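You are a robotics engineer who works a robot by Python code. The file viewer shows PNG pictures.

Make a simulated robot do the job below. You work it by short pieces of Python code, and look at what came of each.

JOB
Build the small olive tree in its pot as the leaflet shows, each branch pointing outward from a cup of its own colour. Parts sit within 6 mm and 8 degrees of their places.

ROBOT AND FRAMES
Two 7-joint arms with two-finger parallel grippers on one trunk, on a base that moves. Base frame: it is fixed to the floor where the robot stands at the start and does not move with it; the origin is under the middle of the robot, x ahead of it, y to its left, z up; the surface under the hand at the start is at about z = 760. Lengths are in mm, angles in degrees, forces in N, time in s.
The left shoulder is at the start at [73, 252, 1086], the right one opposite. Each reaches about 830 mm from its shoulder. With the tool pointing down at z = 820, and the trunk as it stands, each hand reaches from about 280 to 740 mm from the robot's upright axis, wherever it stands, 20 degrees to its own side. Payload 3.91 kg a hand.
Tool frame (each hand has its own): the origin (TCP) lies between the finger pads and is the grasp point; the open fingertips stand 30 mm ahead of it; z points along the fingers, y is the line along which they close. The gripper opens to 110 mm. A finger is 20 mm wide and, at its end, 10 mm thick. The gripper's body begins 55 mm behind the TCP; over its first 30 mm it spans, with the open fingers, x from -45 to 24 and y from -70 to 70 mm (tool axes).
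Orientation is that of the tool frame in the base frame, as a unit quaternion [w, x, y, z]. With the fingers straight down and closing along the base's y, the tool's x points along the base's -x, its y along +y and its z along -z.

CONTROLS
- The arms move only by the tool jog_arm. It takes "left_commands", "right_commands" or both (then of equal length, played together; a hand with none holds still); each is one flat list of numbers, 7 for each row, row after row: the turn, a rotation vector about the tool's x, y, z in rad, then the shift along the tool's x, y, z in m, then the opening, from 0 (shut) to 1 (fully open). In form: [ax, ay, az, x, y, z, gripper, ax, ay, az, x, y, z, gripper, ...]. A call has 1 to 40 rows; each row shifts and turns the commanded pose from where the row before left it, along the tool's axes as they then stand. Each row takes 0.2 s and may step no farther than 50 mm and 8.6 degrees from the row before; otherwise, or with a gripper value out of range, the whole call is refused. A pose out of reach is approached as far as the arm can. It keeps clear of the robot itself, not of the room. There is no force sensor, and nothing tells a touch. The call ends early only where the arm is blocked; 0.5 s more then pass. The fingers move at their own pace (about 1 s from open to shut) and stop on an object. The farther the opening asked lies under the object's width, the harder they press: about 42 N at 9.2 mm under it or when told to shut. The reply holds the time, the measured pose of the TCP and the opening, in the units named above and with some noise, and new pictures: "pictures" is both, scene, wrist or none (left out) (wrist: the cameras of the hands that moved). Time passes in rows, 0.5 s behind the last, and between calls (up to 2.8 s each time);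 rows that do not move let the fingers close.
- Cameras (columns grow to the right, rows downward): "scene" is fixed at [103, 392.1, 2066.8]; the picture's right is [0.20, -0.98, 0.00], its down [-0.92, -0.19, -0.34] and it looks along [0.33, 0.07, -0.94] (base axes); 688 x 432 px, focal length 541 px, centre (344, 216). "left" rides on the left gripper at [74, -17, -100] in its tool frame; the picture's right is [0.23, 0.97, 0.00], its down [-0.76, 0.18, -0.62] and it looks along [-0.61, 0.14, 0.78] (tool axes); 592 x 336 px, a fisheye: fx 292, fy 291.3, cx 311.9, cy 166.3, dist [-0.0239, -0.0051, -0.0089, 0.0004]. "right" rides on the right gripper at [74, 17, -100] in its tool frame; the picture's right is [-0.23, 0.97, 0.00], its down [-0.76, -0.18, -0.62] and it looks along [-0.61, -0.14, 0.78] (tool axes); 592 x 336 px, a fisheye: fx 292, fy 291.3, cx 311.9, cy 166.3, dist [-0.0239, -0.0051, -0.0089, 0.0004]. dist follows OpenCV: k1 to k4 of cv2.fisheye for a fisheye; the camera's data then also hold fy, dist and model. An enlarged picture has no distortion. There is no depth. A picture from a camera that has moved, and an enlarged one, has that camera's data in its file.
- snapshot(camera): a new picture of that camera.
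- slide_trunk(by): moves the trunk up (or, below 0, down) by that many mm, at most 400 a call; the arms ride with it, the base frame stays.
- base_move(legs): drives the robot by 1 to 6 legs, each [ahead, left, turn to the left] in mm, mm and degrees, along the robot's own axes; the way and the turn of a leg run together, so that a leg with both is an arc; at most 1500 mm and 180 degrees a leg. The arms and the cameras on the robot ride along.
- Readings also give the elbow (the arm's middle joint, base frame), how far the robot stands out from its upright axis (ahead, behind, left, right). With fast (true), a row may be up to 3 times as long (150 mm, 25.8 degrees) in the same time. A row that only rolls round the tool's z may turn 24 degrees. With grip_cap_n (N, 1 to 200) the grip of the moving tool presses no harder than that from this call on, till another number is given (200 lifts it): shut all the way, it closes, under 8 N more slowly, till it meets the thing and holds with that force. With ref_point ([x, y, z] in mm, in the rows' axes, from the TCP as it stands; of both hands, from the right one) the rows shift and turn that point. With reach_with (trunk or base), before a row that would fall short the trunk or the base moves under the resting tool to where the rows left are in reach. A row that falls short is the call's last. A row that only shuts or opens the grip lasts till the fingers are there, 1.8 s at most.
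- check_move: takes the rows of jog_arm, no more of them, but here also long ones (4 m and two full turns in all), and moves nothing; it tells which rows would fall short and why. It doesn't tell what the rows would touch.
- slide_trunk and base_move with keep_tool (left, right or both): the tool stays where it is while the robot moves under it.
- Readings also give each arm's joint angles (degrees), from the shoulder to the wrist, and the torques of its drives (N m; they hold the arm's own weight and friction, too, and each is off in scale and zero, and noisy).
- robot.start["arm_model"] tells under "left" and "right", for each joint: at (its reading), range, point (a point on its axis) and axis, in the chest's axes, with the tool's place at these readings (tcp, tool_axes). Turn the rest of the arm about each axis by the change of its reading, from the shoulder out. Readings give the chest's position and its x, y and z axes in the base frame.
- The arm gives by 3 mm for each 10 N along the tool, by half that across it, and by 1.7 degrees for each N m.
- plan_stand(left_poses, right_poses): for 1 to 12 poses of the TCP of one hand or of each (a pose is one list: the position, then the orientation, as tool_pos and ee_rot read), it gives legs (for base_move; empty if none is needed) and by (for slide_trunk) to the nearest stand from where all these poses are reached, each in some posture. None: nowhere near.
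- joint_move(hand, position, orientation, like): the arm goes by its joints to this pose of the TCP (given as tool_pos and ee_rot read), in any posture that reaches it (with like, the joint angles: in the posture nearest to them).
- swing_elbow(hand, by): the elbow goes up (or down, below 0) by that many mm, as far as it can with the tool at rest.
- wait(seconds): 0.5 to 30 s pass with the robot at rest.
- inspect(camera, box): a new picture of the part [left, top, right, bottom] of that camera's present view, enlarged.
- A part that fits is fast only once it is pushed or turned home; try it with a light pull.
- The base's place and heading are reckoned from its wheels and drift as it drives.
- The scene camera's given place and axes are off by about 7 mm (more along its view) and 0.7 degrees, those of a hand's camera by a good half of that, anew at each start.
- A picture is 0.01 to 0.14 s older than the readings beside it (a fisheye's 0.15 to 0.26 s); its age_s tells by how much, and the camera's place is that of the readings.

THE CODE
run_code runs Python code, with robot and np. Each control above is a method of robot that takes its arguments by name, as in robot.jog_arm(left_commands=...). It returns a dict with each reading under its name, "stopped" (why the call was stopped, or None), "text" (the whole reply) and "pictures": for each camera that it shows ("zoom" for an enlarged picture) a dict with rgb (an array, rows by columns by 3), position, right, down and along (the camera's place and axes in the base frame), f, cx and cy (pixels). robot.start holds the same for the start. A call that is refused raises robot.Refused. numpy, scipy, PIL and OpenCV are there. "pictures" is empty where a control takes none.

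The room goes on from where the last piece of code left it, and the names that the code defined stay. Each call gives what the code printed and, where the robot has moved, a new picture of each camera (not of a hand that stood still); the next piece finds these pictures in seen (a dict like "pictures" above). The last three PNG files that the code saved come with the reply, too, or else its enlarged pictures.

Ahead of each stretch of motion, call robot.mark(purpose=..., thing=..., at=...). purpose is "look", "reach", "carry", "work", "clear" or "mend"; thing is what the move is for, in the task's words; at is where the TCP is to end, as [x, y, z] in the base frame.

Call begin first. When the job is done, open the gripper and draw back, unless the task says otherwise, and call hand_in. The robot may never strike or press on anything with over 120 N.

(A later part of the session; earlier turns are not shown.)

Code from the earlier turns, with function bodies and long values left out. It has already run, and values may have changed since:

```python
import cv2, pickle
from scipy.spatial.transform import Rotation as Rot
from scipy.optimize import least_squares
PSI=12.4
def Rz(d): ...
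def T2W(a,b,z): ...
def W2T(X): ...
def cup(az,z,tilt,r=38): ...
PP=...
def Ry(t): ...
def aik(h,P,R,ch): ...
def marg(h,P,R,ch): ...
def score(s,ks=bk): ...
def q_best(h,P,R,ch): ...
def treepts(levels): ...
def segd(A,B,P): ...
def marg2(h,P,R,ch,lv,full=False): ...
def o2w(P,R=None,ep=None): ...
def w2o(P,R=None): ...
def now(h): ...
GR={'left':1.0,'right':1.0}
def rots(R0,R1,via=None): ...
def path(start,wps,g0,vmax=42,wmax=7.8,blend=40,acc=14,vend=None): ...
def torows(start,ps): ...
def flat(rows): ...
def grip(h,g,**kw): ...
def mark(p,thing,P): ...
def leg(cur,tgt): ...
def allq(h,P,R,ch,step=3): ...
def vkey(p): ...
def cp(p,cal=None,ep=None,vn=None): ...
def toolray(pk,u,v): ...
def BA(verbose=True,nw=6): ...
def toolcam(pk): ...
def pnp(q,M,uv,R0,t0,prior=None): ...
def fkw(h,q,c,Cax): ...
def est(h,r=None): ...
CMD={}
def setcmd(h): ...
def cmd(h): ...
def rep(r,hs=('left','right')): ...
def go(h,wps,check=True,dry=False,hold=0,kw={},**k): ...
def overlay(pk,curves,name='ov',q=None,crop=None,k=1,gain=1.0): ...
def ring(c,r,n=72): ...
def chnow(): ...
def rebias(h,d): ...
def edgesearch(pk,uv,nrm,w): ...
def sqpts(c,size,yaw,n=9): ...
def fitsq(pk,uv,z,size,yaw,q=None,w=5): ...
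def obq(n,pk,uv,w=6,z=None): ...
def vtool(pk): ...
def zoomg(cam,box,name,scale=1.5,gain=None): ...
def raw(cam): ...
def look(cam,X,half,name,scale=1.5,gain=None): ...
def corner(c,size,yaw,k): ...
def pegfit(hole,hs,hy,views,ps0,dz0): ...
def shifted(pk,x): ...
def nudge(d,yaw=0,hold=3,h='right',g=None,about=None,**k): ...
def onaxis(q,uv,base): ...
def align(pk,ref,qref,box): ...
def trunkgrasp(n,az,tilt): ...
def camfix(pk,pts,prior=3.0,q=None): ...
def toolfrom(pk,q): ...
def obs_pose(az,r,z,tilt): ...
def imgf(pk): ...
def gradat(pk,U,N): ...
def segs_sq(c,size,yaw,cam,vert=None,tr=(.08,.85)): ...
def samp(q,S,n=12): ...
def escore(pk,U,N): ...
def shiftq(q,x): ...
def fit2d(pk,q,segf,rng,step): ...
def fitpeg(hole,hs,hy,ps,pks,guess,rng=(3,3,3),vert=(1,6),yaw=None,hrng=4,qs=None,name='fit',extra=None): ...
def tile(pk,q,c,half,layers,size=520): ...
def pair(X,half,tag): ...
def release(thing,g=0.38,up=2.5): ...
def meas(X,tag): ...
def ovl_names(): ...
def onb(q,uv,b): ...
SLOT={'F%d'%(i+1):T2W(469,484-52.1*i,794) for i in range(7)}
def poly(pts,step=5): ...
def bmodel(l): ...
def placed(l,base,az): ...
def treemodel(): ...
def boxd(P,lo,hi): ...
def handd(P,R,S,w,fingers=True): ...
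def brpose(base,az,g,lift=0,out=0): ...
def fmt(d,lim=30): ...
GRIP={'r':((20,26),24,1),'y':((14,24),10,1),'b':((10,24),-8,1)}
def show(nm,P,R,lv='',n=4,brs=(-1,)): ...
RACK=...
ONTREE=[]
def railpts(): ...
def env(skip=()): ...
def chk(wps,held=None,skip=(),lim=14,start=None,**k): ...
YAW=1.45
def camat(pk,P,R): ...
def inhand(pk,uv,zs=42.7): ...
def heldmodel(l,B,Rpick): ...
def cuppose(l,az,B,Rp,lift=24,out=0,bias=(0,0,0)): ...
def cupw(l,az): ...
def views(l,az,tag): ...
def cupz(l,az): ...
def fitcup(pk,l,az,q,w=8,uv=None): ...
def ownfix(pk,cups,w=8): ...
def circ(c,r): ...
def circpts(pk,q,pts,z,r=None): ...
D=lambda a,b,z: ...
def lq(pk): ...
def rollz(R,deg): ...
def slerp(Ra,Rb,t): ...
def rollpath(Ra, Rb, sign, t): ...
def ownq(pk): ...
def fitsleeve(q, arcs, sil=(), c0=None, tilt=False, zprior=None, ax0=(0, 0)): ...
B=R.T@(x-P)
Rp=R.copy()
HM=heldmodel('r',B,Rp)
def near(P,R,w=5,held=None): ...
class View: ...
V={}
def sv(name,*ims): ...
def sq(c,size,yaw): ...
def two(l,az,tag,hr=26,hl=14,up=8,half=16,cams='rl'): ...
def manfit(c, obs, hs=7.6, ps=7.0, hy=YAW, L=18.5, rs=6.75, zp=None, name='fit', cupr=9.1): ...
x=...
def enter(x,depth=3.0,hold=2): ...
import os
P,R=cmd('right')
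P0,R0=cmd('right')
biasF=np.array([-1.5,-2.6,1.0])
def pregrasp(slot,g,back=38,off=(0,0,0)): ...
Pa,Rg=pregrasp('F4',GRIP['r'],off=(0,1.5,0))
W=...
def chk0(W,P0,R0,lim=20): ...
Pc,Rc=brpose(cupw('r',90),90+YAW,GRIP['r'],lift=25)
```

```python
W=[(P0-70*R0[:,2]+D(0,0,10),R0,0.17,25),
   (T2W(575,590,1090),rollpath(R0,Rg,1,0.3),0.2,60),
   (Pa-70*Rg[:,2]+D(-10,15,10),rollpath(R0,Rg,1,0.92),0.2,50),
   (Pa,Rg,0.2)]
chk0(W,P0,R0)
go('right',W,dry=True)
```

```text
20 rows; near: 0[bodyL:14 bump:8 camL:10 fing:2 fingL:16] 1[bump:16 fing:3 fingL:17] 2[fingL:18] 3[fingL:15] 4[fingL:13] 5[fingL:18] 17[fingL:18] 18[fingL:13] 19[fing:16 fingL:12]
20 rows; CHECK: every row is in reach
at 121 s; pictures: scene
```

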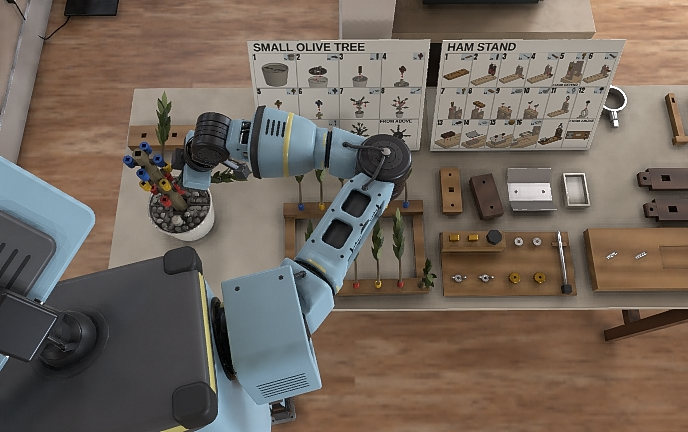

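```python
release('red branch 2',0.15,1.3)
mark('reach','red branch 3',Pa)
go('right',W,hold=2)
def racklook(slot,tag,half=26,up=22):
    pk='r'+tag; look('right',SLOT[slot]+[0,0,up],42,pk,1.0); os.remove(pk+'.png')
    V['r']=View(pk,ownq(pk),SLOT[slot]+D(10,0,up),half,800); sv('vr',V['r'].im)
racklook('F4','25')
```

```text
None 16.3
22 rows
t 126.6 stopped None chest [77.8, 731.6, 1224.6]
right cmdtip [505.33 333.66 852.34] cam/rd/fk-cmd [-1.  -1.5 -0.3] [-2.  -1.9 -0.7] [-2.2 -0.8  0.7] rot [-0.3  -0.18  0.18] w 22.0 
   q [76.5, 92.9, -94.7, 125.6, 88.0, -77.7, 44.8] elb [ 408.  142. 1211.] tq [4.15, 6.72, 6.14, 2.0, 0.49, -0.47, -0.07]
at 127 s; pictures: scene, right, vr.png
```

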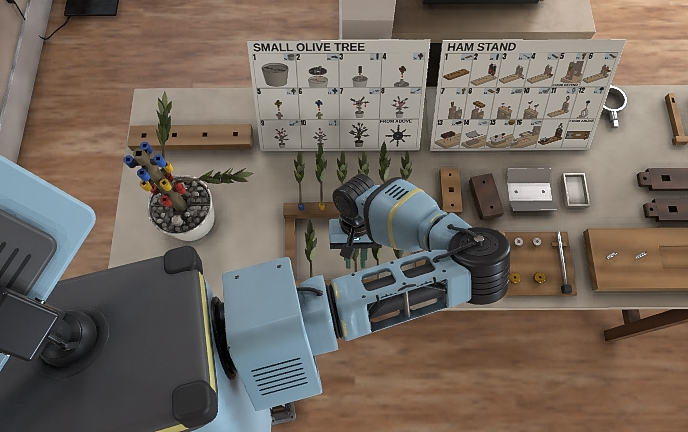

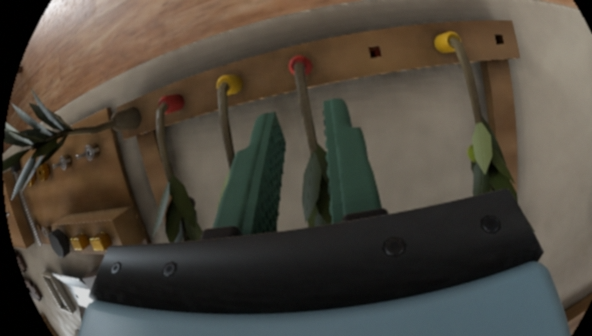

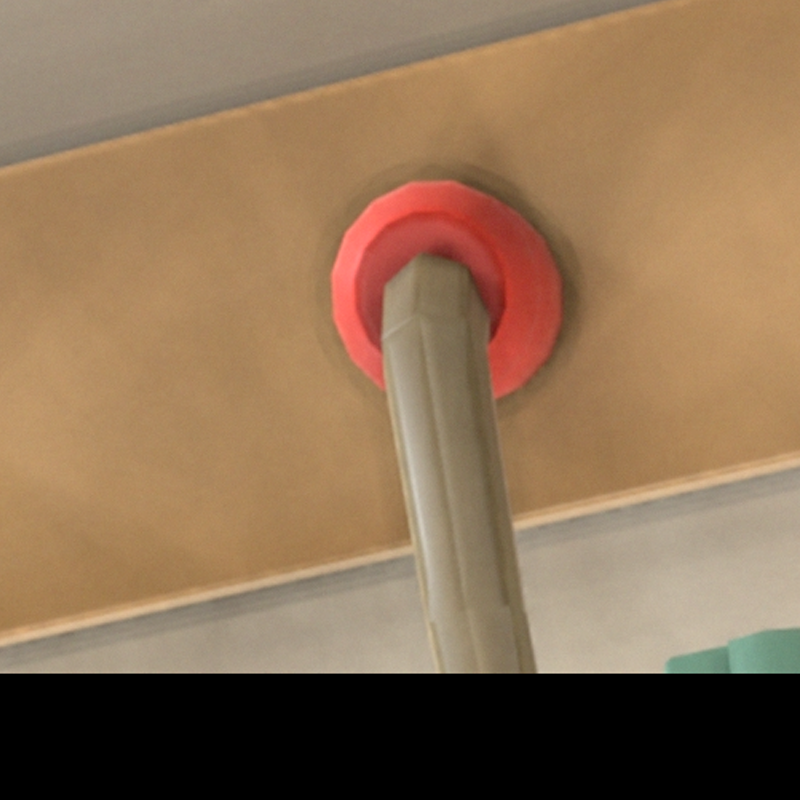

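```python
def rackfix(slot,top,stem,zb=793.5):
    v=V['r']; S=v.hit(*top,zb+19.3); S[2]=zb
    print('sleeve',W2T(S)-W2T(SLOT[slot]))
    for u,vv,h in stem: print(' stem',(W2T(v.hit(u,vv,zb+h))-W2T(S)).round(1))
    return S
S=rackfix('F4',(430,287),[(436,335,28.5),(465,500,33),(488,660,35.5)])
```

```text
sleeve [ 3.29  3.03 -0.5 ]
 stem [ 3.8  0.8 28.5]
 stem [14.1  1.1 33. ]
 stem [23.7  0.8 35.5]
at 127 s; pictures: none, as the robot has not moved
```

```python
def movein(S,g,dy=0.9,yaw=0.6):
    Pg,Rg=brpose(S+D(0,dy,0),yaw,g); Pg=Pg+1.9*Rg[:,1]
    go('right',[(Pg-24*Rg[:,2],Rg,0.18,10),(Pg,Rg,0.15)],hold=1,vmax=30)
def handlook(tag,S,half=22,up=22):
    pk='r'+tag; look('right',S+D(8,0,up),50,pk,1.0); os.remove(pk+'.png')
    V['r']=View(pk,ownq(pk),S+D(8,0,up),half,800); sv('vr',V['r'].im)
movein(S,GRIP['r'])
handlook('26',S)
```

```text
5 rows
t 127.7 stopped None chest [77.8, 731.6, 1224.6]
right cmdtip [491.65 335.23 818.13] cam/rd/fk-cmd [-0.9 -4.1  2.6] [-1.3 -3.9  3.6] [-1.4 -2.6  3. ] rot [-0.32 -0.23  0.28] w 17.0 
   q [72.7, 91.0, -97.4, 124.2, 84.3, -72.2, 45.7] elb [ 417.  144. 1200.] tq [3.43, 7.63, 6.04, 2.12, 0.41, -0.48, 0.09]
at 128 s; pictures: scene, right, vr.png
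```

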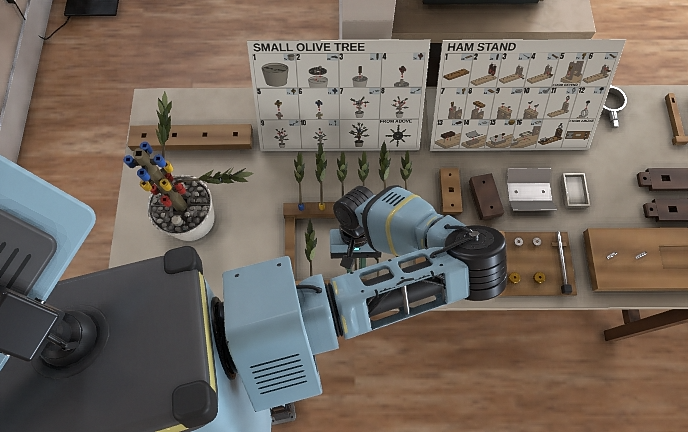

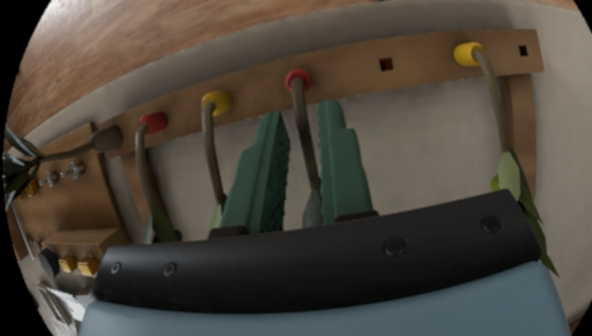

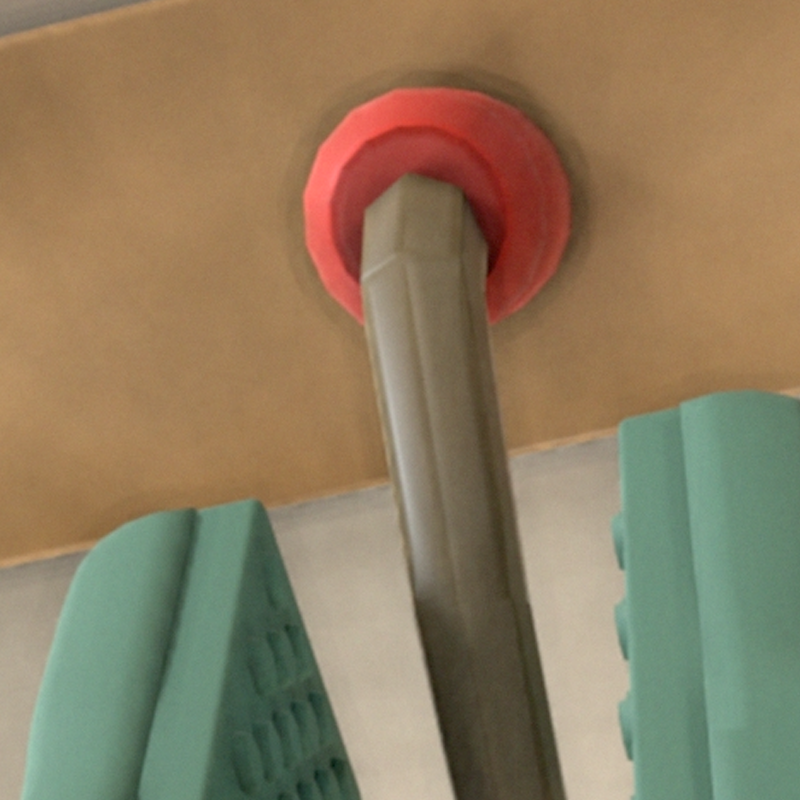

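```python
def centring(stem,tips,top=None,topw=None,zb=None):
    v=V['r']; P,R=cmd('right')
    T=lambda X:R.T@(X-P)
    def tz(u,vv,z):
        o,d=v.ray(u,vv); o=T(o); d=R.T@d; return o+d*(z-o[2])/d[2]
    ft=[tz(u,vv,30) for u,vv in tips]; yc=(ft[0][1]+ft[1][1])/2; print('tips',np.round(ft,1),'centre %.2f'%yc)
    ys=[]
    for u,vv,h in stem:
        X=T(v.hit(u,vv,zb+h)); ys.append(X[1]); print(' stem',X.round(1))
    if top: X=v.hit(*top,zb+19.3); X[2]=zb; print('B',T(X).round(2))
    print('stem - centre %.2f'%(np.mean(ys)-yc)); return np.mean(ys)-yc
dy=centring([(463,560,33.5),(490,700,35.5),(503,780,36)],[(258,500),(621,421)],top=(418,213),zb=791)
```

```text
tips [[  8.7 -12.1  30. ]
 [  8.7   7.8  30. ]] centre -2.17
 stem [ 5.2 -1.6 25.3]
 stem [-0.6 -1.5 20.6]
 stem [-4.3 -1.7 18.4]
B [ 8.22 -1.89 63.36]
stem - centre 0.58
at 128 s; pictures: none, as the robot has not moved
```

```python
P,R=cmd('right')
def closeon(dy,dz=0):
    P,R=cmd('right')
    P1=P+dy*R[:,1]+dz*R[:,2]
    rows=list(R.T@(P1-P)/1000)
    r=robot.jog_arm(right_commands=[0,0,0]+rows+[0.11]+[0,0,0,0,0,0,0.0])
    CMD['right']=w2o(P1,R) if False else CMD['right']
    return r
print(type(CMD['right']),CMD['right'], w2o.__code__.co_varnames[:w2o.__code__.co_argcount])
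go('right',[(P+0.5*R[:,1]+1.8*R[:,2],R,0.11)],hold=0)
grip('right',0)
handlook('27',S)
```

```text
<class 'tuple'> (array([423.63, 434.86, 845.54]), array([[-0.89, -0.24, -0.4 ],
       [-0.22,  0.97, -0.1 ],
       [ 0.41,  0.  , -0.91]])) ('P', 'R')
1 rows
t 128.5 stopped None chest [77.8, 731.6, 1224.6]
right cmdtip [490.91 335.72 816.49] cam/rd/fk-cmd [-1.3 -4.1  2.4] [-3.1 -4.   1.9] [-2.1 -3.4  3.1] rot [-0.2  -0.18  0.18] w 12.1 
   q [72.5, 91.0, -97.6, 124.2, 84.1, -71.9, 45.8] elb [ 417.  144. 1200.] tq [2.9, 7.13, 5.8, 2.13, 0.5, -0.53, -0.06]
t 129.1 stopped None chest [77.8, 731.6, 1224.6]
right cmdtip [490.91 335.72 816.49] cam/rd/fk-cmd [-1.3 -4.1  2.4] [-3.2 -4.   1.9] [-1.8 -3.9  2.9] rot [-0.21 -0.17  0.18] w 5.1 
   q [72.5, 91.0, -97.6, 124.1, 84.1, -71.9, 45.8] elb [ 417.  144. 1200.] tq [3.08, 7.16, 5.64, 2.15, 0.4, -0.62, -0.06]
at 129 s; pictures: scene, right, vr.png
```

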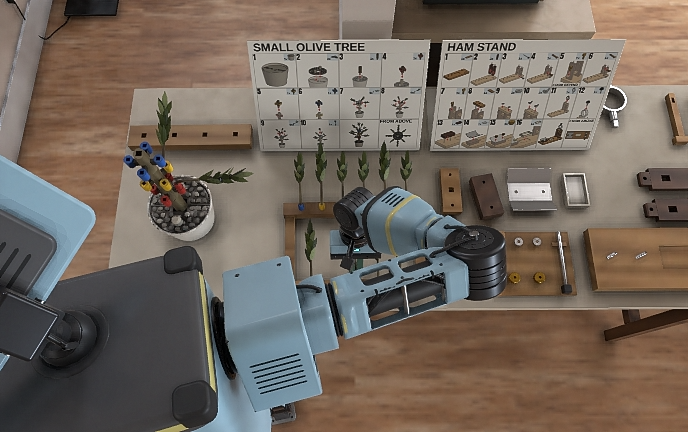

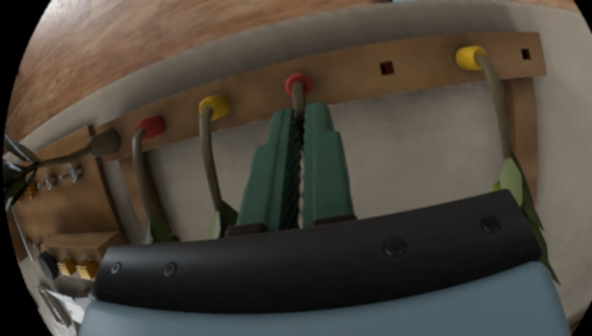

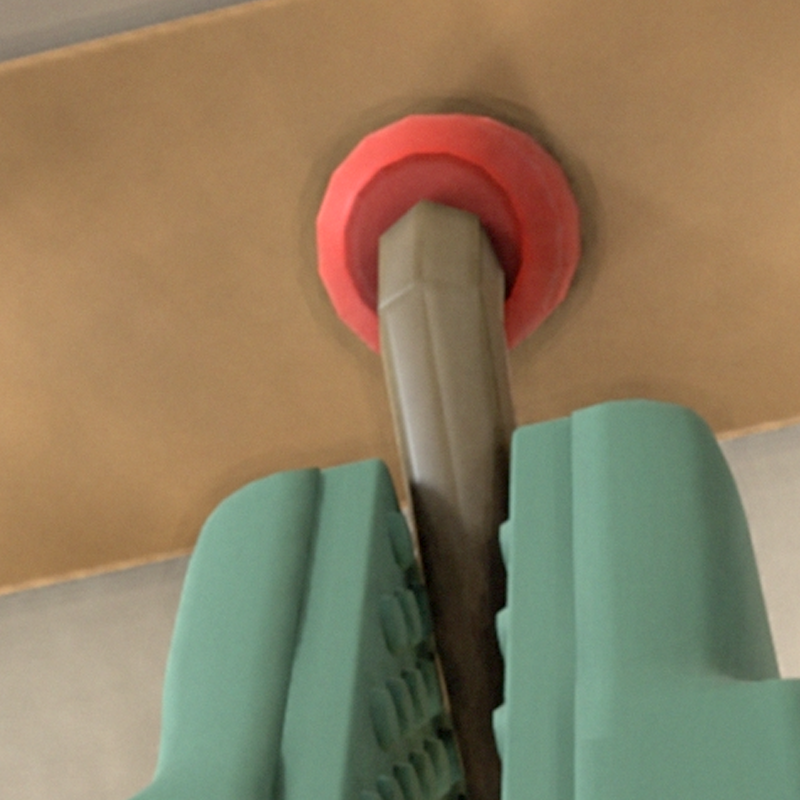

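```python
def gripped(slot,top,zb):
    global B,Rp,HM,PP
    v=V['r']; PP,Rp=cmd('right'); X=v.hit(*top,zb+19.3); X[2]=zb; B=Rp.T@(X-PP); print('B',B.round(2))
    l=RACK.pop(slot); HM=heldmodel(l,B,Rp)
gripped('F4',(434,242),791)
P,R=PP,Rp
bias=(-2.5,-1.5,0.5)
Pc,Rc=cuppose('r',90,B,Rp,lift=25,out=1,bias=bias)
Po,Ro=cuppose('r',90,B,Rp,lift=30,out=42,bias=bias)
print(W2T(Pc),W2T(Po))
W=[(P+[0,0,34],R,0,12),(P+D(0,25,170),slerp(R,Rc,0.15),0,70),(T2W(560,690,1215),slerp(R,Rc,0.8),0,70),(Po+D(-15,15,150),Rc,0,70),(Po,Rc,0,25),(Pc,Rc,0)]
chk(W,held=HM,lim=30)
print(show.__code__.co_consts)
```

```text
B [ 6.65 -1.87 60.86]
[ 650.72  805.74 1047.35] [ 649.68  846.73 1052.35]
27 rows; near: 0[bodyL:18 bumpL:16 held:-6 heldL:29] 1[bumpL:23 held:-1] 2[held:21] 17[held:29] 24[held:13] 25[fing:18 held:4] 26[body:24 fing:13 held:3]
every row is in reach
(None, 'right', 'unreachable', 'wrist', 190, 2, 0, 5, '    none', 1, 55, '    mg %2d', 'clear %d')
at 129 s; pictures: scene
```

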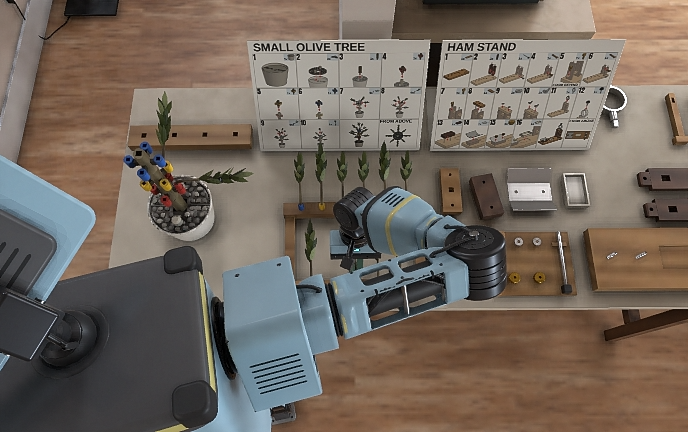

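```python
mark('carry','red branch 3',Pc)
go('right',W,hold=3)
two('r',90,'28',hr=32,half=16,up=8)
```

```text
30 rows
t 135.2 stopped None chest [76.2, 730.9, 1225.8]
right cmdtip [ 651.03  793.54 1019.94] cam/rd/fk-cmd [-3.3 -1.8  0.2] [-1.1 -1.7 -0.5] [-3.7 -1.5 -0.3] rot [-0.06 -0.13 -0.08] w 5.1 
   q [124.3, -3.6, -113.8, 78.6, 112.7, -94.6, -2.6] elb [ 612.  588. 1313.] tq [16.77, 2.01, 7.16, -3.24, 0.08, -0.76, 0.05]
at 135 s; pictures: scene, right, vr.png, vl.png
```

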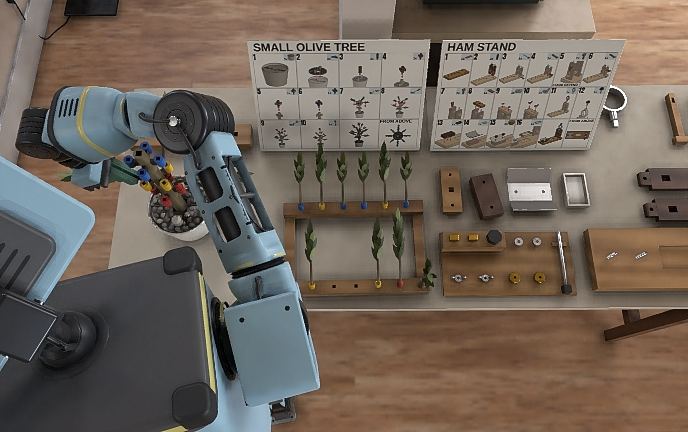

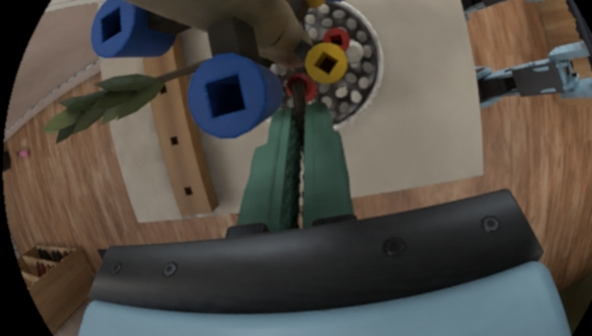

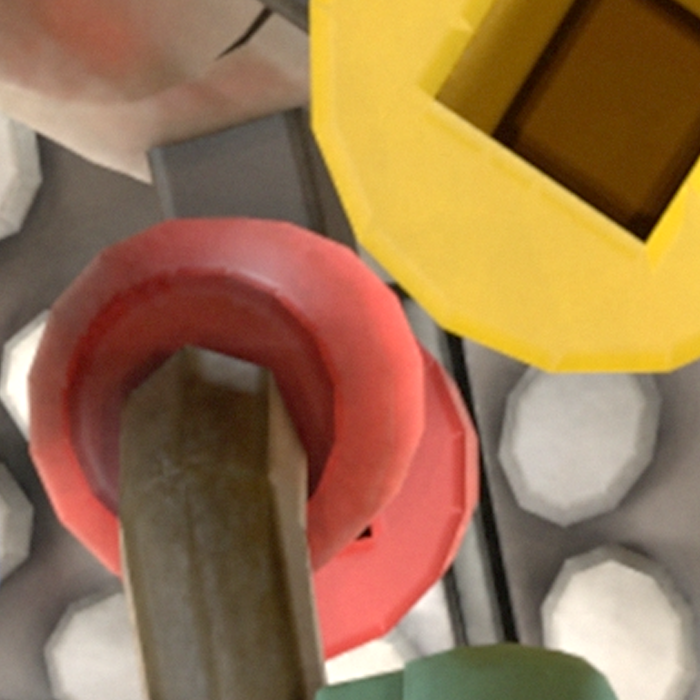

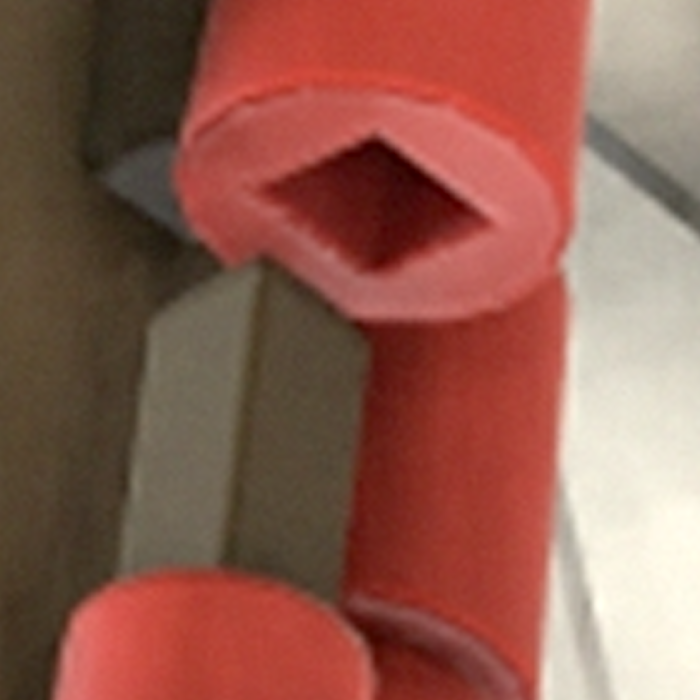

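```python
def manfit(c,obs,hs=7.6,ps=7.0,hy=YAW,L=18.2,rs=6.75,zp=None,name='fit',cupr=9.0,hsh=15.8,htop=19.3,rtop=4.6):
    ks=list(obs); t=np.linspace(0,2*np.pi,121)
    def model(x):
        p=c+Rz(PSI)@x[:3]; Rr=Rz(PSI)@Rot.from_rotvec(np.radians([-x[4],x[3],0])).as_matrix()@Rz(hy+x[5])
        K=np.array([[1,1,0],[-1,1,0],[-1,-1,0],[1,-1,0]])*(ps/2-0.08)@Rr.T+p
        rg=lambda r,h: np.c_[r*np.cos(t),r*np.sin(t),0*t+x[6]+h]@Rr.T+p
        return p,Rr,K,dict(arc=rg(rs,0),shoulder=rg(rs,hsh),top=rg(x[7],htop))
    def dline(U,u):
        A,Bq=U[:-1],U[1:]; d=Bq-A; tt=np.clip(((u-A)*d).sum(1)/(d*d).sum(1),0,1); w=u-A-tt[:,None]*d; n=np.linalg.norm(w,axis=1); i=n.argmin()
        return n[i]*np.sign(d[i,0]*w[i,1]-d[i,1]*w[i,0])
    H=sq(c,hs,hy); CR=ring(c,cupr,121)
    sh={}
    for k in ks:
        o=obs[k]; U=V[k].proj(H[:4]); best=None
        if 'sh' in o: sh[k]=np.array(o['sh'],float); continue
        if o.get('cup'):
            UC=V[k].proj(CR); s=least_squares(lambda s:[dline(UC+s,np.array(u)) for u in o['cup']],[0,0]); sh[k]=s.x; continue
        h=np.array(o['hole'],float)
        for j in range(4):
            s=h[0]-U[j]; e=sum(np.linalg.norm(U+s-p_,axis=1).min() for p_ in h)+0.05*np.linalg.norm(s)
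            if best is None or e<best[0]: best=(e,s)
        sh[k]=best[1]
    def f(x):
        p,Rr,K,rg=model(x); E=[]
        for i,k in enumerate(ks):
            v=V[k]; s=x[8+2*i:10+2*i]; o=obs[k]; pm=np.linalg.norm(v.proj(c+np.array(v.q['right']))-v.proj(c)); sg=pm*o.get('sig',0.1 if k=='r' else 0.18)
            U=v.proj(H)+s
            for u in o.get('hole',()): d=U[:4]-u; E+=list(d[np.linalg.norm(d,axis=1).argmin()]/sg)
            for u in o.get('hedge',()): E.append(dline(U,np.array(u))/sg)
            if o.get('cup'):
                UC=v.proj(CR)+s
                for u in o['cup']: E.append(dline(UC,np.array(u))/sg/1.5)
            U=v.proj(K)+s; U2=v.proj(K+25*Rr[:,2])+s; U0=v.proj(K-3*Rr[:,2])+s
            for u in o.get('tip',()): d=U-u; E+=list(d[np.linalg.norm(d,axis=1).argmin()]/sg/2)
            dd=(U2-U0).mean(0); nn=np.array([-dd[1],dd[0]]); lat=U@nn; iL,iR=lat.argmax(),lat.argmin()
            for u in o.get('sil',()):
                es=[dline(np.array([U0[j],U2[j]]),np.array(u)) for j in (iL,iR)]; E.append(min(es,key=abs)/sg)
            jn=np.linalg.norm(K-v.q['position'],axis=1).argmin()
            for u in o.get('ridge',()): E.append(dline(np.array([U0[jn],U2[jn]]),np.array(u))/sg/1.5)
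            for nm in rg:
                if o.get(nm):
                    UC=v.proj(rg[nm])+s
                    for u in o[nm]: E.append(dline(UC,np.array(u))/sg/1.5)
        E+=[x[3]/2,x[4]/2,x[5]/3,(x[6]-L)/0.5,(x[7]-rtop)/0.3]
        if zp is not None: E.append((x[2]-zp[0])/zp[1])
        return np.array(E)
    best=None
    for g in ([0,0,6],[3,0,6],[-3,0,6],[0,3,6],[0,-3,6]):
        s=least_squares(f,np.r_[g,0,0,0,L,rtop,np.concatenate([sh[k] for k in ks])],loss='soft_l1',max_nfev=60)
        if best is None or s.cost<best.cost: best=s
    x=best.x; p,Rr,K,rg=model(x); sd=np.sqrt(np.diag(np.linalg.pinv(best.jac.T@best.jac)))
    print('chamfer top - hole (a,b,z)',x[:3].round(2),'sd',sd[:3].round(2),'lean a,b',x[3:5].round(1),'yaw %.1f L %.1f rtop %.2f cost %.1f'%(x[5],x[6],x[7],best.cost),'gap to seat %.1f'%(x[2]+x[6]))
    ims=[]
    for i,k in enumerate(ks):
        v=V[k]; u0=v.u0.copy(); v.u0=u0-x[8+2*i:10+2*i]/v.k
        ims.append(v.draw([(H,(0,255,0)),(CR,(0,255,0)),(np.r_[K,K[:1]],(0,255,255))]+[(r_,(0,255,255)) for r_ in rg.values()]+[(np.array([kk,kk+x[6]*Rr[:,2]]),(0,255,255)) for kk in K])); v.u0=u0
    sv(name,*[cv2.resize(i_,(520,520),interpolation=cv2.INTER_AREA) for i_ in ims])
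    return x
c=cupw('r',90)
x=manfit(c,{'r':dict(cup=[(422,345),(455,385),(476,435),(478,500),(447,572),(385,636),(330,657)],hole=[(374,536)],
   top=[(118,510),(75,460),(67,400),(90,325),(130,285),(200,268),(270,287),(315,330),(335,390),(330,460)],
   shoulder=[(120,575),(60,520),(30,440),(32,365),(60,295),(110,243),(195,217)],arc=[(425,410),(415,465),(385,510),(350,540),(315,565)]),
 'l':dict(hole=[(250,192),(376,131),(497,217),(372,280)],tip=[(149,325),(264,256),(371,345)],sil=[(146,350),(118,565),(368,370),(343,590)],ridge=[(260,280),(222,560)],arc=[(62,630),(85,595),(130,574),(190,567),(260,574),(320,598),(360,635)])})
```

```text
chamfer top - hole (a,b,z) [-2.75 -3.05  7.3 ] sd [0.19 0.2  0.41] lean a,b [1.8 3.1] yaw -0.3 L 17.7 rtop 4.99 cost 48.4 gap to seat 25.0
at 135 s; pictures: fit.png
```

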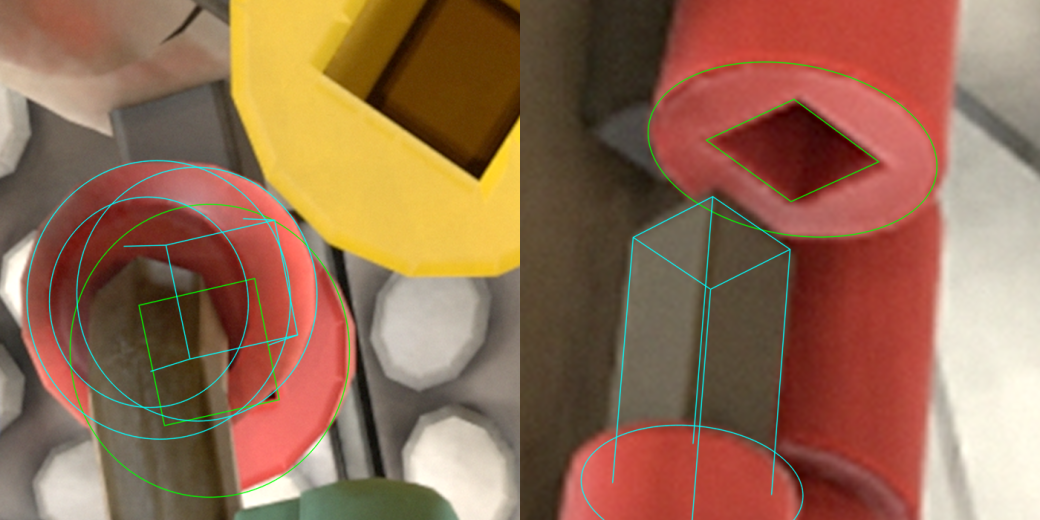

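```python
def manfit(c,obs,az=0,hs=7.6,ps=7.0,hy=YAW,L=18.2,rs=6.75,rsh=6.85,zp=None,name='fit',cupr=9.0,hsh=15.8,htop=19.3,rtop=4.9,lean=1.7,ls=1.0):
    ks=list(obs); t=np.linspace(0,2*np.pi,121); l0=lean*np.array([np.cos(np.radians(az)),np.sin(np.radians(az))])
    def model(x):
        p=c+Rz(PSI)@x[:3]; Rr=Rz(PSI)@Rot.from_rotvec(np.radians([-x[4],x[3],0])).as_matrix()@Rz(hy+x[5])
        K=np.array([[1,1,0],[-1,1,0],[-1,-1,0],[1,-1,0]])*(ps/2-0.08)@Rr.T+p
        rg=lambda r,h: np.c_[r*np.cos(t),r*np.sin(t),0*t+x[6]+h]@Rr.T+p
        return p,Rr,K,dict(arc=rg(x[8],0),shoulder=rg(x[9],hsh),top=rg(x[7],htop))
    def dline(U,u):
        A,Bq=U[:-1],U[1:]; d=Bq-A; tt=np.clip(((u-A)*d).sum(1)/(d*d).sum(1),0,1); w=u-A-tt[:,None]*d; n=np.linalg.norm(w,axis=1); i=n.argmin()
        return n[i]*np.sign(d[i,0]*w[i,1]-d[i,1]*w[i,0])
    H=sq(c,hs,hy); CRf=lambda r: ring(c,r,121)
    sh={}; N0=11
    for k in ks:
        o=obs[k]; U=V[k].proj(H[:4]); best=None
        if 'sh' in o: sh[k]=np.array(o['sh'],float); continue
        if o.get('cup') and len(o.get('hole',()))<2:
            UC=V[k].proj(CRf(cupr)); s=least_squares(lambda s:[dline(UC+s,np.array(u)) for u in o['cup']],[0,0]); sh[k]=s.x; continue
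        h=np.array(o['hole'],float)
        for j in range(4):
            s=h[0]-U[j]; e=sum(np.linalg.norm(U+s-p_,axis=1).min() for p_ in h)+0.05*np.linalg.norm(s)
            if best is None or e<best[0]: best=(e,s)
        sh[k]=best[1]
    def f(x):
        p,Rr,K,rg=model(x); E=[]
        for i,k in enumerate(ks):
            v=V[k]; s=x[N0+2*i:N0+2+2*i]; o=obs[k]; pm=np.linalg.norm(v.proj(c+np.array(v.q['right']))-v.proj(c)); sg=pm*o.get('sig',0.1 if k=='r' else 0.15)
            U=v.proj(H)+s
            for u in o.get('hole',()): d=U[:4]-u; E+=list(d[np.linalg.norm(d,axis=1).argmin()]/sg)
            for u in o.get('hedge',()): E.append(dline(U,np.array(u))/sg)
            if o.get('cup'):
                UC=v.proj(CRf(x[10]))+s
                for u in o['cup']: E.append(dline(UC,np.array(u))/sg/1.5)
            U=v.proj(K)+s; U2=v.proj(K+25*Rr[:,2])+s; U0=v.proj(K-3*Rr[:,2])+s
            for u in o.get('tip',()): d=U-u; E+=list(d[np.linalg.norm(d,axis=1).argmin()]/sg/2)
            dd=(U2-U0).mean(0); nn=np.array([-dd[1],dd[0]]); lat=U@nn; iL,iR=lat.argmax(),lat.argmin()
            for u in o.get('sil',()):
                es=[dline(np.array([U0[j],U2[j]]),np.array(u)) for j in (iL,iR)]; E.append(min(es,key=abs)/sg)
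            jn=np.linalg.norm(K-v.q['position'],axis=1).argmin()
            for u in o.get('ridge',()): E.append(dline(np.array([U0[jn],U2[jn]]),np.array(u))/sg/1.5)
            for nm in rg:
                if o.get(nm):
                    UC=v.proj(rg[nm])+s
                    for u in o[nm]: E.append(dline(UC,np.array(u))/sg/1.5)
        E+=[(x[3]-l0[0])/ls,(x[4]-l0[1])/ls,x[5]/3,(x[6]-L)/0.5,(x[7]-rtop)/0.3,(x[8]-rs)/0.2,(x[9]-rsh)/0.25,(x[10]-cupr)/0.2]
        if zp is not None: E.append((x[2]-zp[0])/zp[1])
        return np.array(E)
    best=None
    for g in ([0,0,6],[3,0,6],[-3,0,6],[0,3,6],[0,-3,6]):
        s=least_squares(f,np.r_[g,l0,0,L,rtop,rs,rsh,cupr,np.concatenate([sh[k] for k in ks])],loss='soft_l1',max_nfev=60)
        if best is None or s.cost<best.cost: best=s
    x=best.x; p,Rr,K,rg=model(x); sd=np.sqrt(np.diag(np.linalg.pinv(best.jac.T@best.jac)))
    print('chamfer top - hole (a,b,z)',x[:3].round(2),'sd',sd[:3].round(2),'lean a,b',x[3:5].round(1),'yaw %.1f L %.1f'%(x[5],x[6]),'r top/base/sh/cup',x[7:11].round(2),'cost %.1f'%best.cost,'gap to seat %.1f'%(x[2]+x[6]))
    ims=[]
    for i,k in enumerate(ks):
        v=V[k]; u0=v.u0.copy(); v.u0=u0-x[N0+2*i:N0+2+2*i]/v.k
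        ims.append(v.draw([(H,(0,255,0)),(CRf(x[10]),(0,255,0)),(np.r_[K,K[:1]],(0,255,255))]+[(r_,(0,255,255)) for r_ in rg.values()]+[(np.array([kk,kk+x[6]*Rr[:,2]]),(0,255,255)) for kk in K])); v.u0=u0
    sv(name,*[cv2.resize(i_,(520,520),interpolation=cv2.INTER_AREA) for i_ in ims])
    return x
obs={'r':dict(cup=[(422,345),(455,385),(476,435),(478,500),(447,572),(385,636),(330,657)],hole=[(374,536)],
   top=[(118,510),(75,460),(67,400),(90,325),(130,285),(200,268),(270,287),(315,330),(335,390),(330,460)],
   shoulder=[(120,575),(60,520),(30,440),(32,365),(60,295),(110,243),(195,217)],arc=[(425,410),(415,465),(385,510),(350,540),(315,565)]),
 'l':dict(hole=[(250,192),(376,131),(497,217),(372,280)],tip=[(149,325),(264,256),(371,345)],sil=[(146,350),(118,565),(368,370),(343,590)],ridge=[(260,280),(222,560)],arc=[(62,630),(85,595),(130,574),(190,567),(260,574),(320,598),(360,635)])}
x=manfit(c,obs,az=90)
```

```text
chamfer top - hole (a,b,z) [-2.29 -3.57  6.97] sd [0.38 0.41 0.39] lean a,b [0.9 4.1] yaw -0.3 L 18.1 r top/base/sh/cup [5.03 7.1  7.03 9.14] cost 43.2 gap to seat 25.1
at 135 s; pictures: fit.png
```

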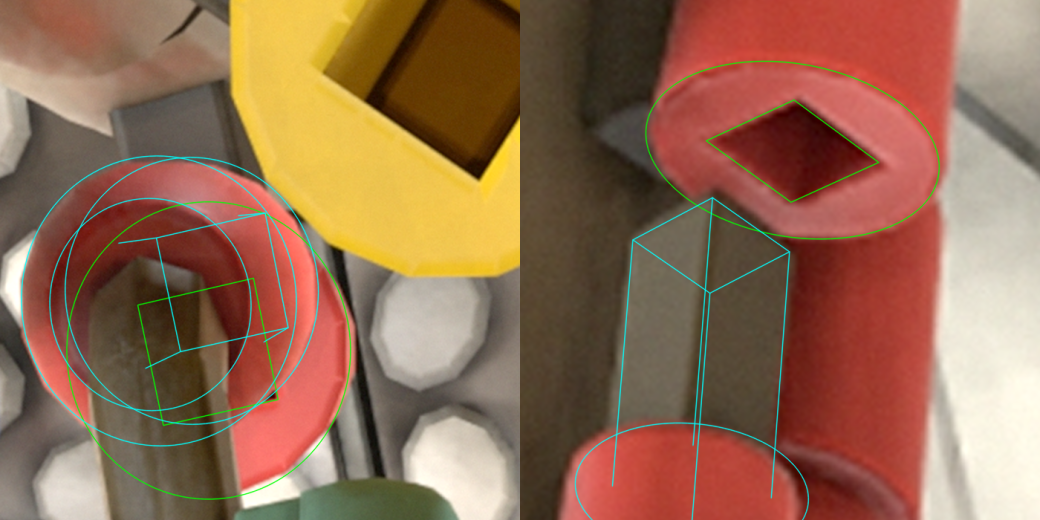

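```python
def manfit(c,obs,az=0,hs=7.6,ps=7.0,hy=YAW,L=18.2,rs=6.8,rsh=6.85,zp=None,name='fit',cupr=9.0,hsh=15.8,htop=19.3,rtop=4.9,lean=1.7,ls=1.0,seat=True):
    ks=list(obs); t=np.linspace(0,2*np.pi,121); l0=lean*np.array([np.cos(np.radians(az)),np.sin(np.radians(az))])
    def model(x):
        p=c+Rz(PSI)@x[:3]; Rr=Rz(PSI)@Rot.from_rotvec(np.radians([-x[4],x[3],0])).as_matrix()@Rz(hy+x[5])
        K=np.array([[1,1,0],[-1,1,0],[-1,-1,0],[1,-1,0]])*(ps/2-0.08)@Rr.T+p
        rg=lambda r,h: np.c_[r*np.cos(t),r*np.sin(t),0*t+x[6]+h]@Rr.T+p
        return p,Rr,K,dict(arc=rg(x[8],0),shoulder=rg(x[9],hsh),top=rg(x[7],htop))
    def dline(U,u):
        A,Bq=U[:-1],U[1:]; d=Bq-A; tt=np.clip(((u-A)*d).sum(1)/(d*d).sum(1),0,1); w=u-A-tt[:,None]*d; n=np.linalg.norm(w,axis=1); i=n.argmin()
        return n[i]*np.sign(d[i,0]*w[i,1]-d[i,1]*w[i,0])
    H=sq(c,hs,hy); CRf=lambda r: ring(c,r,121); N0=11
    AX={}
    for k in ks:
        d=c-V[k].q['position']; d/=np.linalg.norm(d); e1=np.cross(V[k].q['down'],d); e1/=np.linalg.norm(e1); AX[k]=np.array([e1,np.cross(d,e1)])
    pj=lambda k,X,s: V[k].proj(X+s@AX[k])
    def hres(k,s,r=cupr):
        o=obs[k]; E=[]; U=pj(k,H,s)
        for u in o.get('hole',()): d=U[:4]-u; E+=list(d[np.linalg.norm(d,axis=1).argmin()])
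        for u in o.get('hedge',()): E.append(dline(U,np.array(u)))
        if o.get('cup'):
            UC=pj(k,CRf(r),s)
            for u in o['cup']: E.append(dline(UC,np.array(u))/1.5)
        return np.array(E)
    sh={}
    for k in ks:
        ss=[least_squares(lambda s:np.r_[hres(k,s),s*0.5],g) for g in ([0,0],[4,0],[-4,0],[0,4],[0,-4],[4,4],[-4,4],[4,-4],[-4,-4])]
        sh[k]=min(ss,key=lambda s:s.cost).x
    def f(x):
        p,Rr,K,rg=model(x); E=[]
        for i,k in enumerate(ks):
            v=V[k]; s=x[N0+2*i:N0+2+2*i]; o=obs[k]; pm=np.linalg.norm(v.proj(c+AX[k][0])-v.proj(c)); sg=pm*o.get('sig',0.1 if k=='r' else 0.15)
            E+=list(hres(k,s,x[10])/sg)
            U=pj(k,K,s); U2=pj(k,K+25*Rr[:,2],s); U0=pj(k,K-3*Rr[:,2],s)
            for u in o.get('tip',()): d=U-u; E+=list(d[np.linalg.norm(d,axis=1).argmin()]/sg/2)
            dd=(U2-U0).mean(0); nn=np.array([-dd[1],dd[0]]); lat=U@nn; iL,iR=lat.argmax(),lat.argmin()
            for u in o.get('sil',()):
                es=[dline(np.array([U0[j],U2[j]]),np.array(u)) for j in (iL,iR)]; E.append(min(es,key=abs)/sg)
            jn=np.linalg.norm(K-v.q['position'],axis=1).argmin()
            for u in o.get('ridge',()): E.append(dline(np.array([U0[jn],U2[jn]]),np.array(u))/sg/1.5)
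            for nm in rg:
                if o.get(nm):
                    UC=pj(k,rg[nm],s)
                    for u in o[nm]: E.append(dline(UC,np.array(u))/sg/1.5)
        E+=[(x[3]-l0[0])/ls,(x[4]-l0[1])/ls,x[5]/3,(x[6]-L)/0.5,(x[7]-rtop)/0.3,(x[8]-rs)/0.15,(x[9]-rsh)/0.15,(x[10]-cupr)/0.15]
        if zp is not None: E.append((x[2]-zp[0])/zp[1])
        return np.array(E)
    best=None
    for g in ([0,0,6],[3,0,6],[-3,0,6],[0,3,6],[0,-3,6]):
        s=least_squares(f,np.r_[g,l0,0,L,rtop,rs,rsh,cupr,np.concatenate([sh[k] for k in ks])],loss='soft_l1',max_nfev=60)
        if best is None or s.cost<best.cost: best=s
    x=best.x; p,Rr,K,rg=model(x); sd=np.sqrt(np.diag(np.linalg.pinv(best.jac.T@best.jac)))
    print('chamfer top - hole (a,b,z)',x[:3].round(2),'sd',sd[:3].round(2),'lean a,b',x[3:5].round(1),'yaw %.1f L %.1f'%(x[5],x[6]),'r top/base/sh/cup',x[7:11].round(2),'cost %.1f'%best.cost,'gap to seat %.1f'%(x[2]+x[6]))
    ims=[]
    for i,k in enumerate(ks):
        o=x[N0+2*i:N0+2+2*i]@AX[k]; print(' ',k,'camera off',(-Rz(PSI).T@o).round(1))
        ims.append(V[k].draw([(C_+o,col) for C_,col in [(H,(0,255,0)),(CRf(x[10]),(0,255,0)),(np.r_[K,K[:1]],(0,255,255))]+[(r_,(0,255,255)) for r_ in rg.values()]+[(np.array([kk,kk+x[6]*Rr[:,2]]),(0,255,255)) for kk in K]]))
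    sv(name,*[cv2.resize(i_,(520,520),interpolation=cv2.INTER_AREA) for i_ in ims])
    return x
x=manfit(c,obs,az=90)
```

```text
chamfer top - hole (a,b,z) [-2.57 -3.38  7.14] sd [0.29 0.31 0.39] lean a,b [-0.2  2.2] yaw 0.2 L 17.8 r top/base/sh/cup [5.09 6.98 7.11 9.16] cost 26.5 gap to seat 25.0
  r camera off [-5.1 -4.6 -0.3]
  l camera off [-0.  0. -0.]
at 135 s; pictures: fit.png
```

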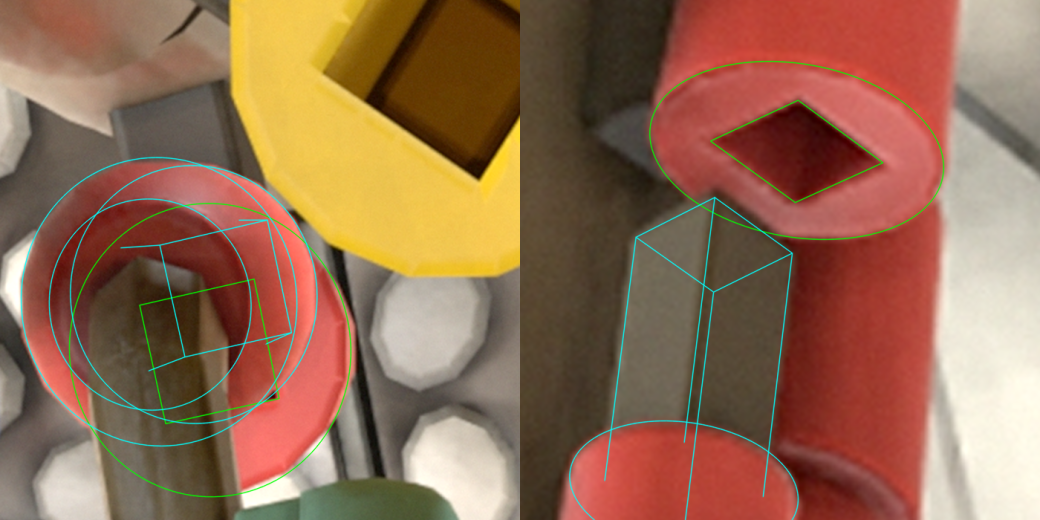

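```python
nudge((2.6,3.4,-3.0),hold=2)
two('r',90,'29',hr=32,half=16,up=8)
```

```text
3 rows
t 135.9 stopped None chest [76.1, 730.8, 1225.8]
right cmdtip [ 653.63  796.94 1016.94] cam/rd/fk-cmd [-3.4 -0.7  0.7] [-4.8 -1.2  0.2] [-4.8 -0.1  0.1] rot [-0.05 -0.11 -0.05] w 5.1 
   q [123.7, -4.4, -113.8, 77.1, 112.5, -94.7, -3.1] elb [ 606.  592. 1307.] tq [17.31, 2.2, 6.25, -2.28, 0.19, -0.59, 0.01]
at 136 s; pictures: scene, right, vr.png, vl.png
```

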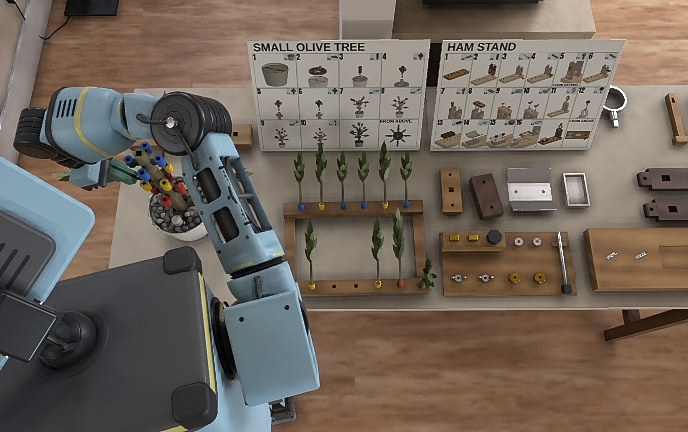

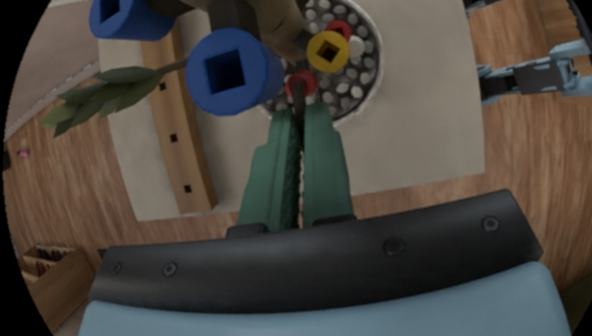

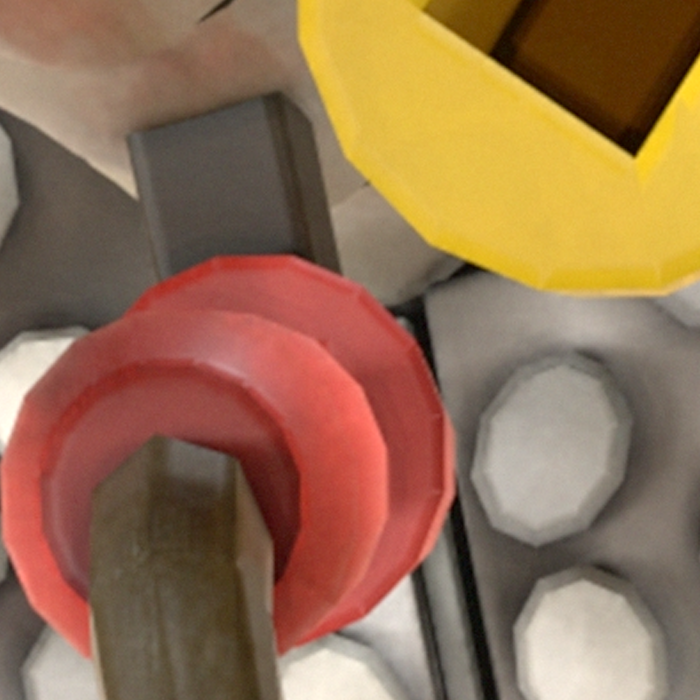

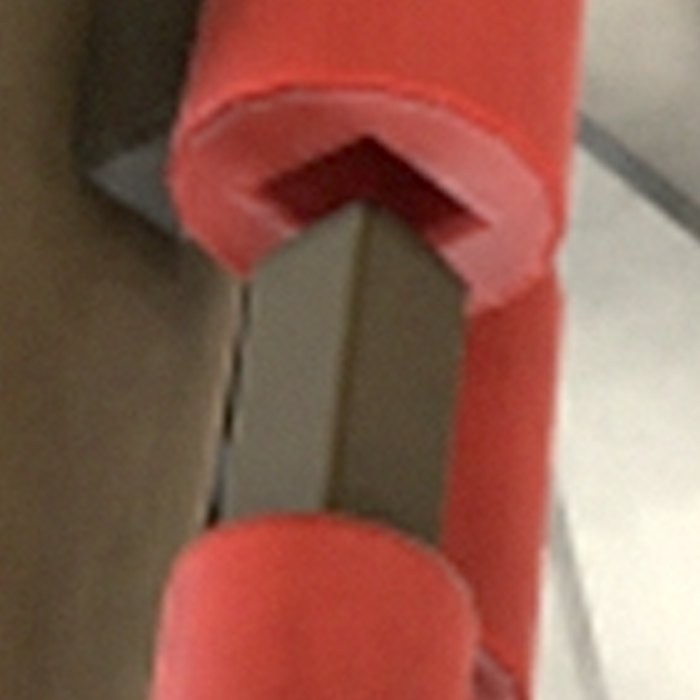

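```python
obs={'r':dict(cup=[(135,303),(165,278),(222,257),(290,256),(360,285),(415,340),(448,420),(455,490),(430,555),(365,617),(310,642)],
   top=[(85,600),(50,548),(42,495),(60,430),(100,385),(165,362),(235,380),(285,425),(303,485),(295,555)],
   shoulder=[(88,655),(35,612),(4,535),(4,460),(30,395),(80,338),(165,309)],arc=[(365,400),(386,465),(383,530),(362,580),(325,622),(285,652)]),
 'l':dict(hole=[(246,196),(370,134),(494,223)],tip=[(251,270),(362,203),(469,290)],sil=[(248,295),(222,515),(466,320),(441,535)],ridge=[(358,230),(326,505)],arc=[(165,585),(188,543),(230,519),(295,511),(365,520),(420,543),(460,582)])}
x=manfit(c,obs,az=90)
```

```text
chamfer top - hole (a,b,z) [-0.73  1.27  4.65] sd [0.26 0.24 0.35] lean a,b [-0.5  2.3] yaw 0.7 L 17.9 r top/base/sh/cup [5.02 6.91 7.1  9.18] cost 18.3 gap to seat 22.6
  r camera off [-5.9 -3.4 -0.3]
  l camera off [ 0.1  0.3 -0.2]
at 136 s; pictures: fit.png
```

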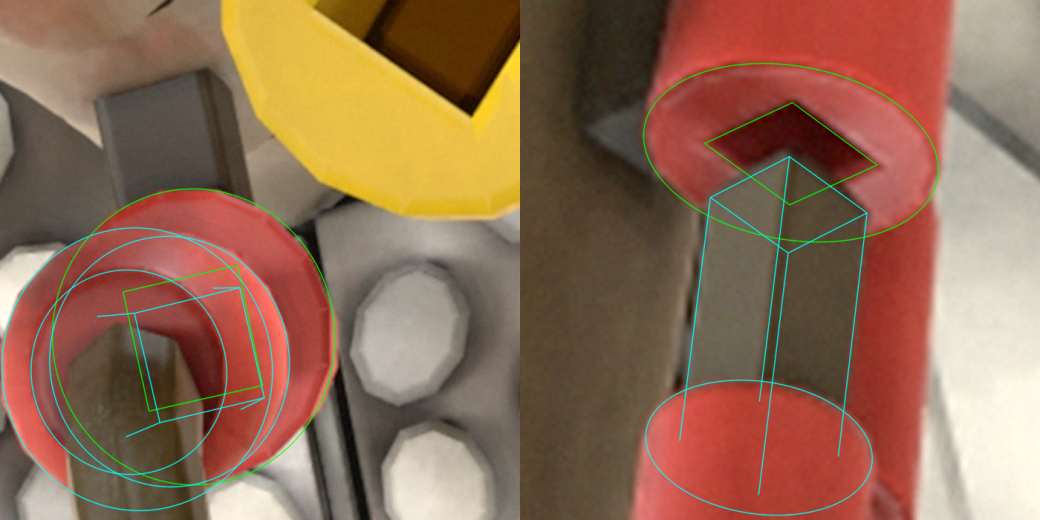

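```python
enter(x)
two('r',90,'30',hr=32,half=18,up=6)
```

```text
4 rows
t 136.8 stopped None chest [76.1, 730.9, 1225.8]
right cmdtip [ 654.35  795.67 1009.29] cam/rd/fk-cmd [-3.1 -1.1 -1.8] [-3.5 -1.  -1.2] [-4.6 -0.4 -1.6] rot [-0.09 -0.14 -0.16] w 5.1 
   q [122.8, -4.3, -114.3, 77.3, 111.7, -94.0, -2.9] elb [ 614.  594. 1304.] tq [16.83, 2.34, 6.93, -2.66, 0.22, -0.67, -0.11]
at 137 s; pictures: scene, right, vr.png, vl.png
```

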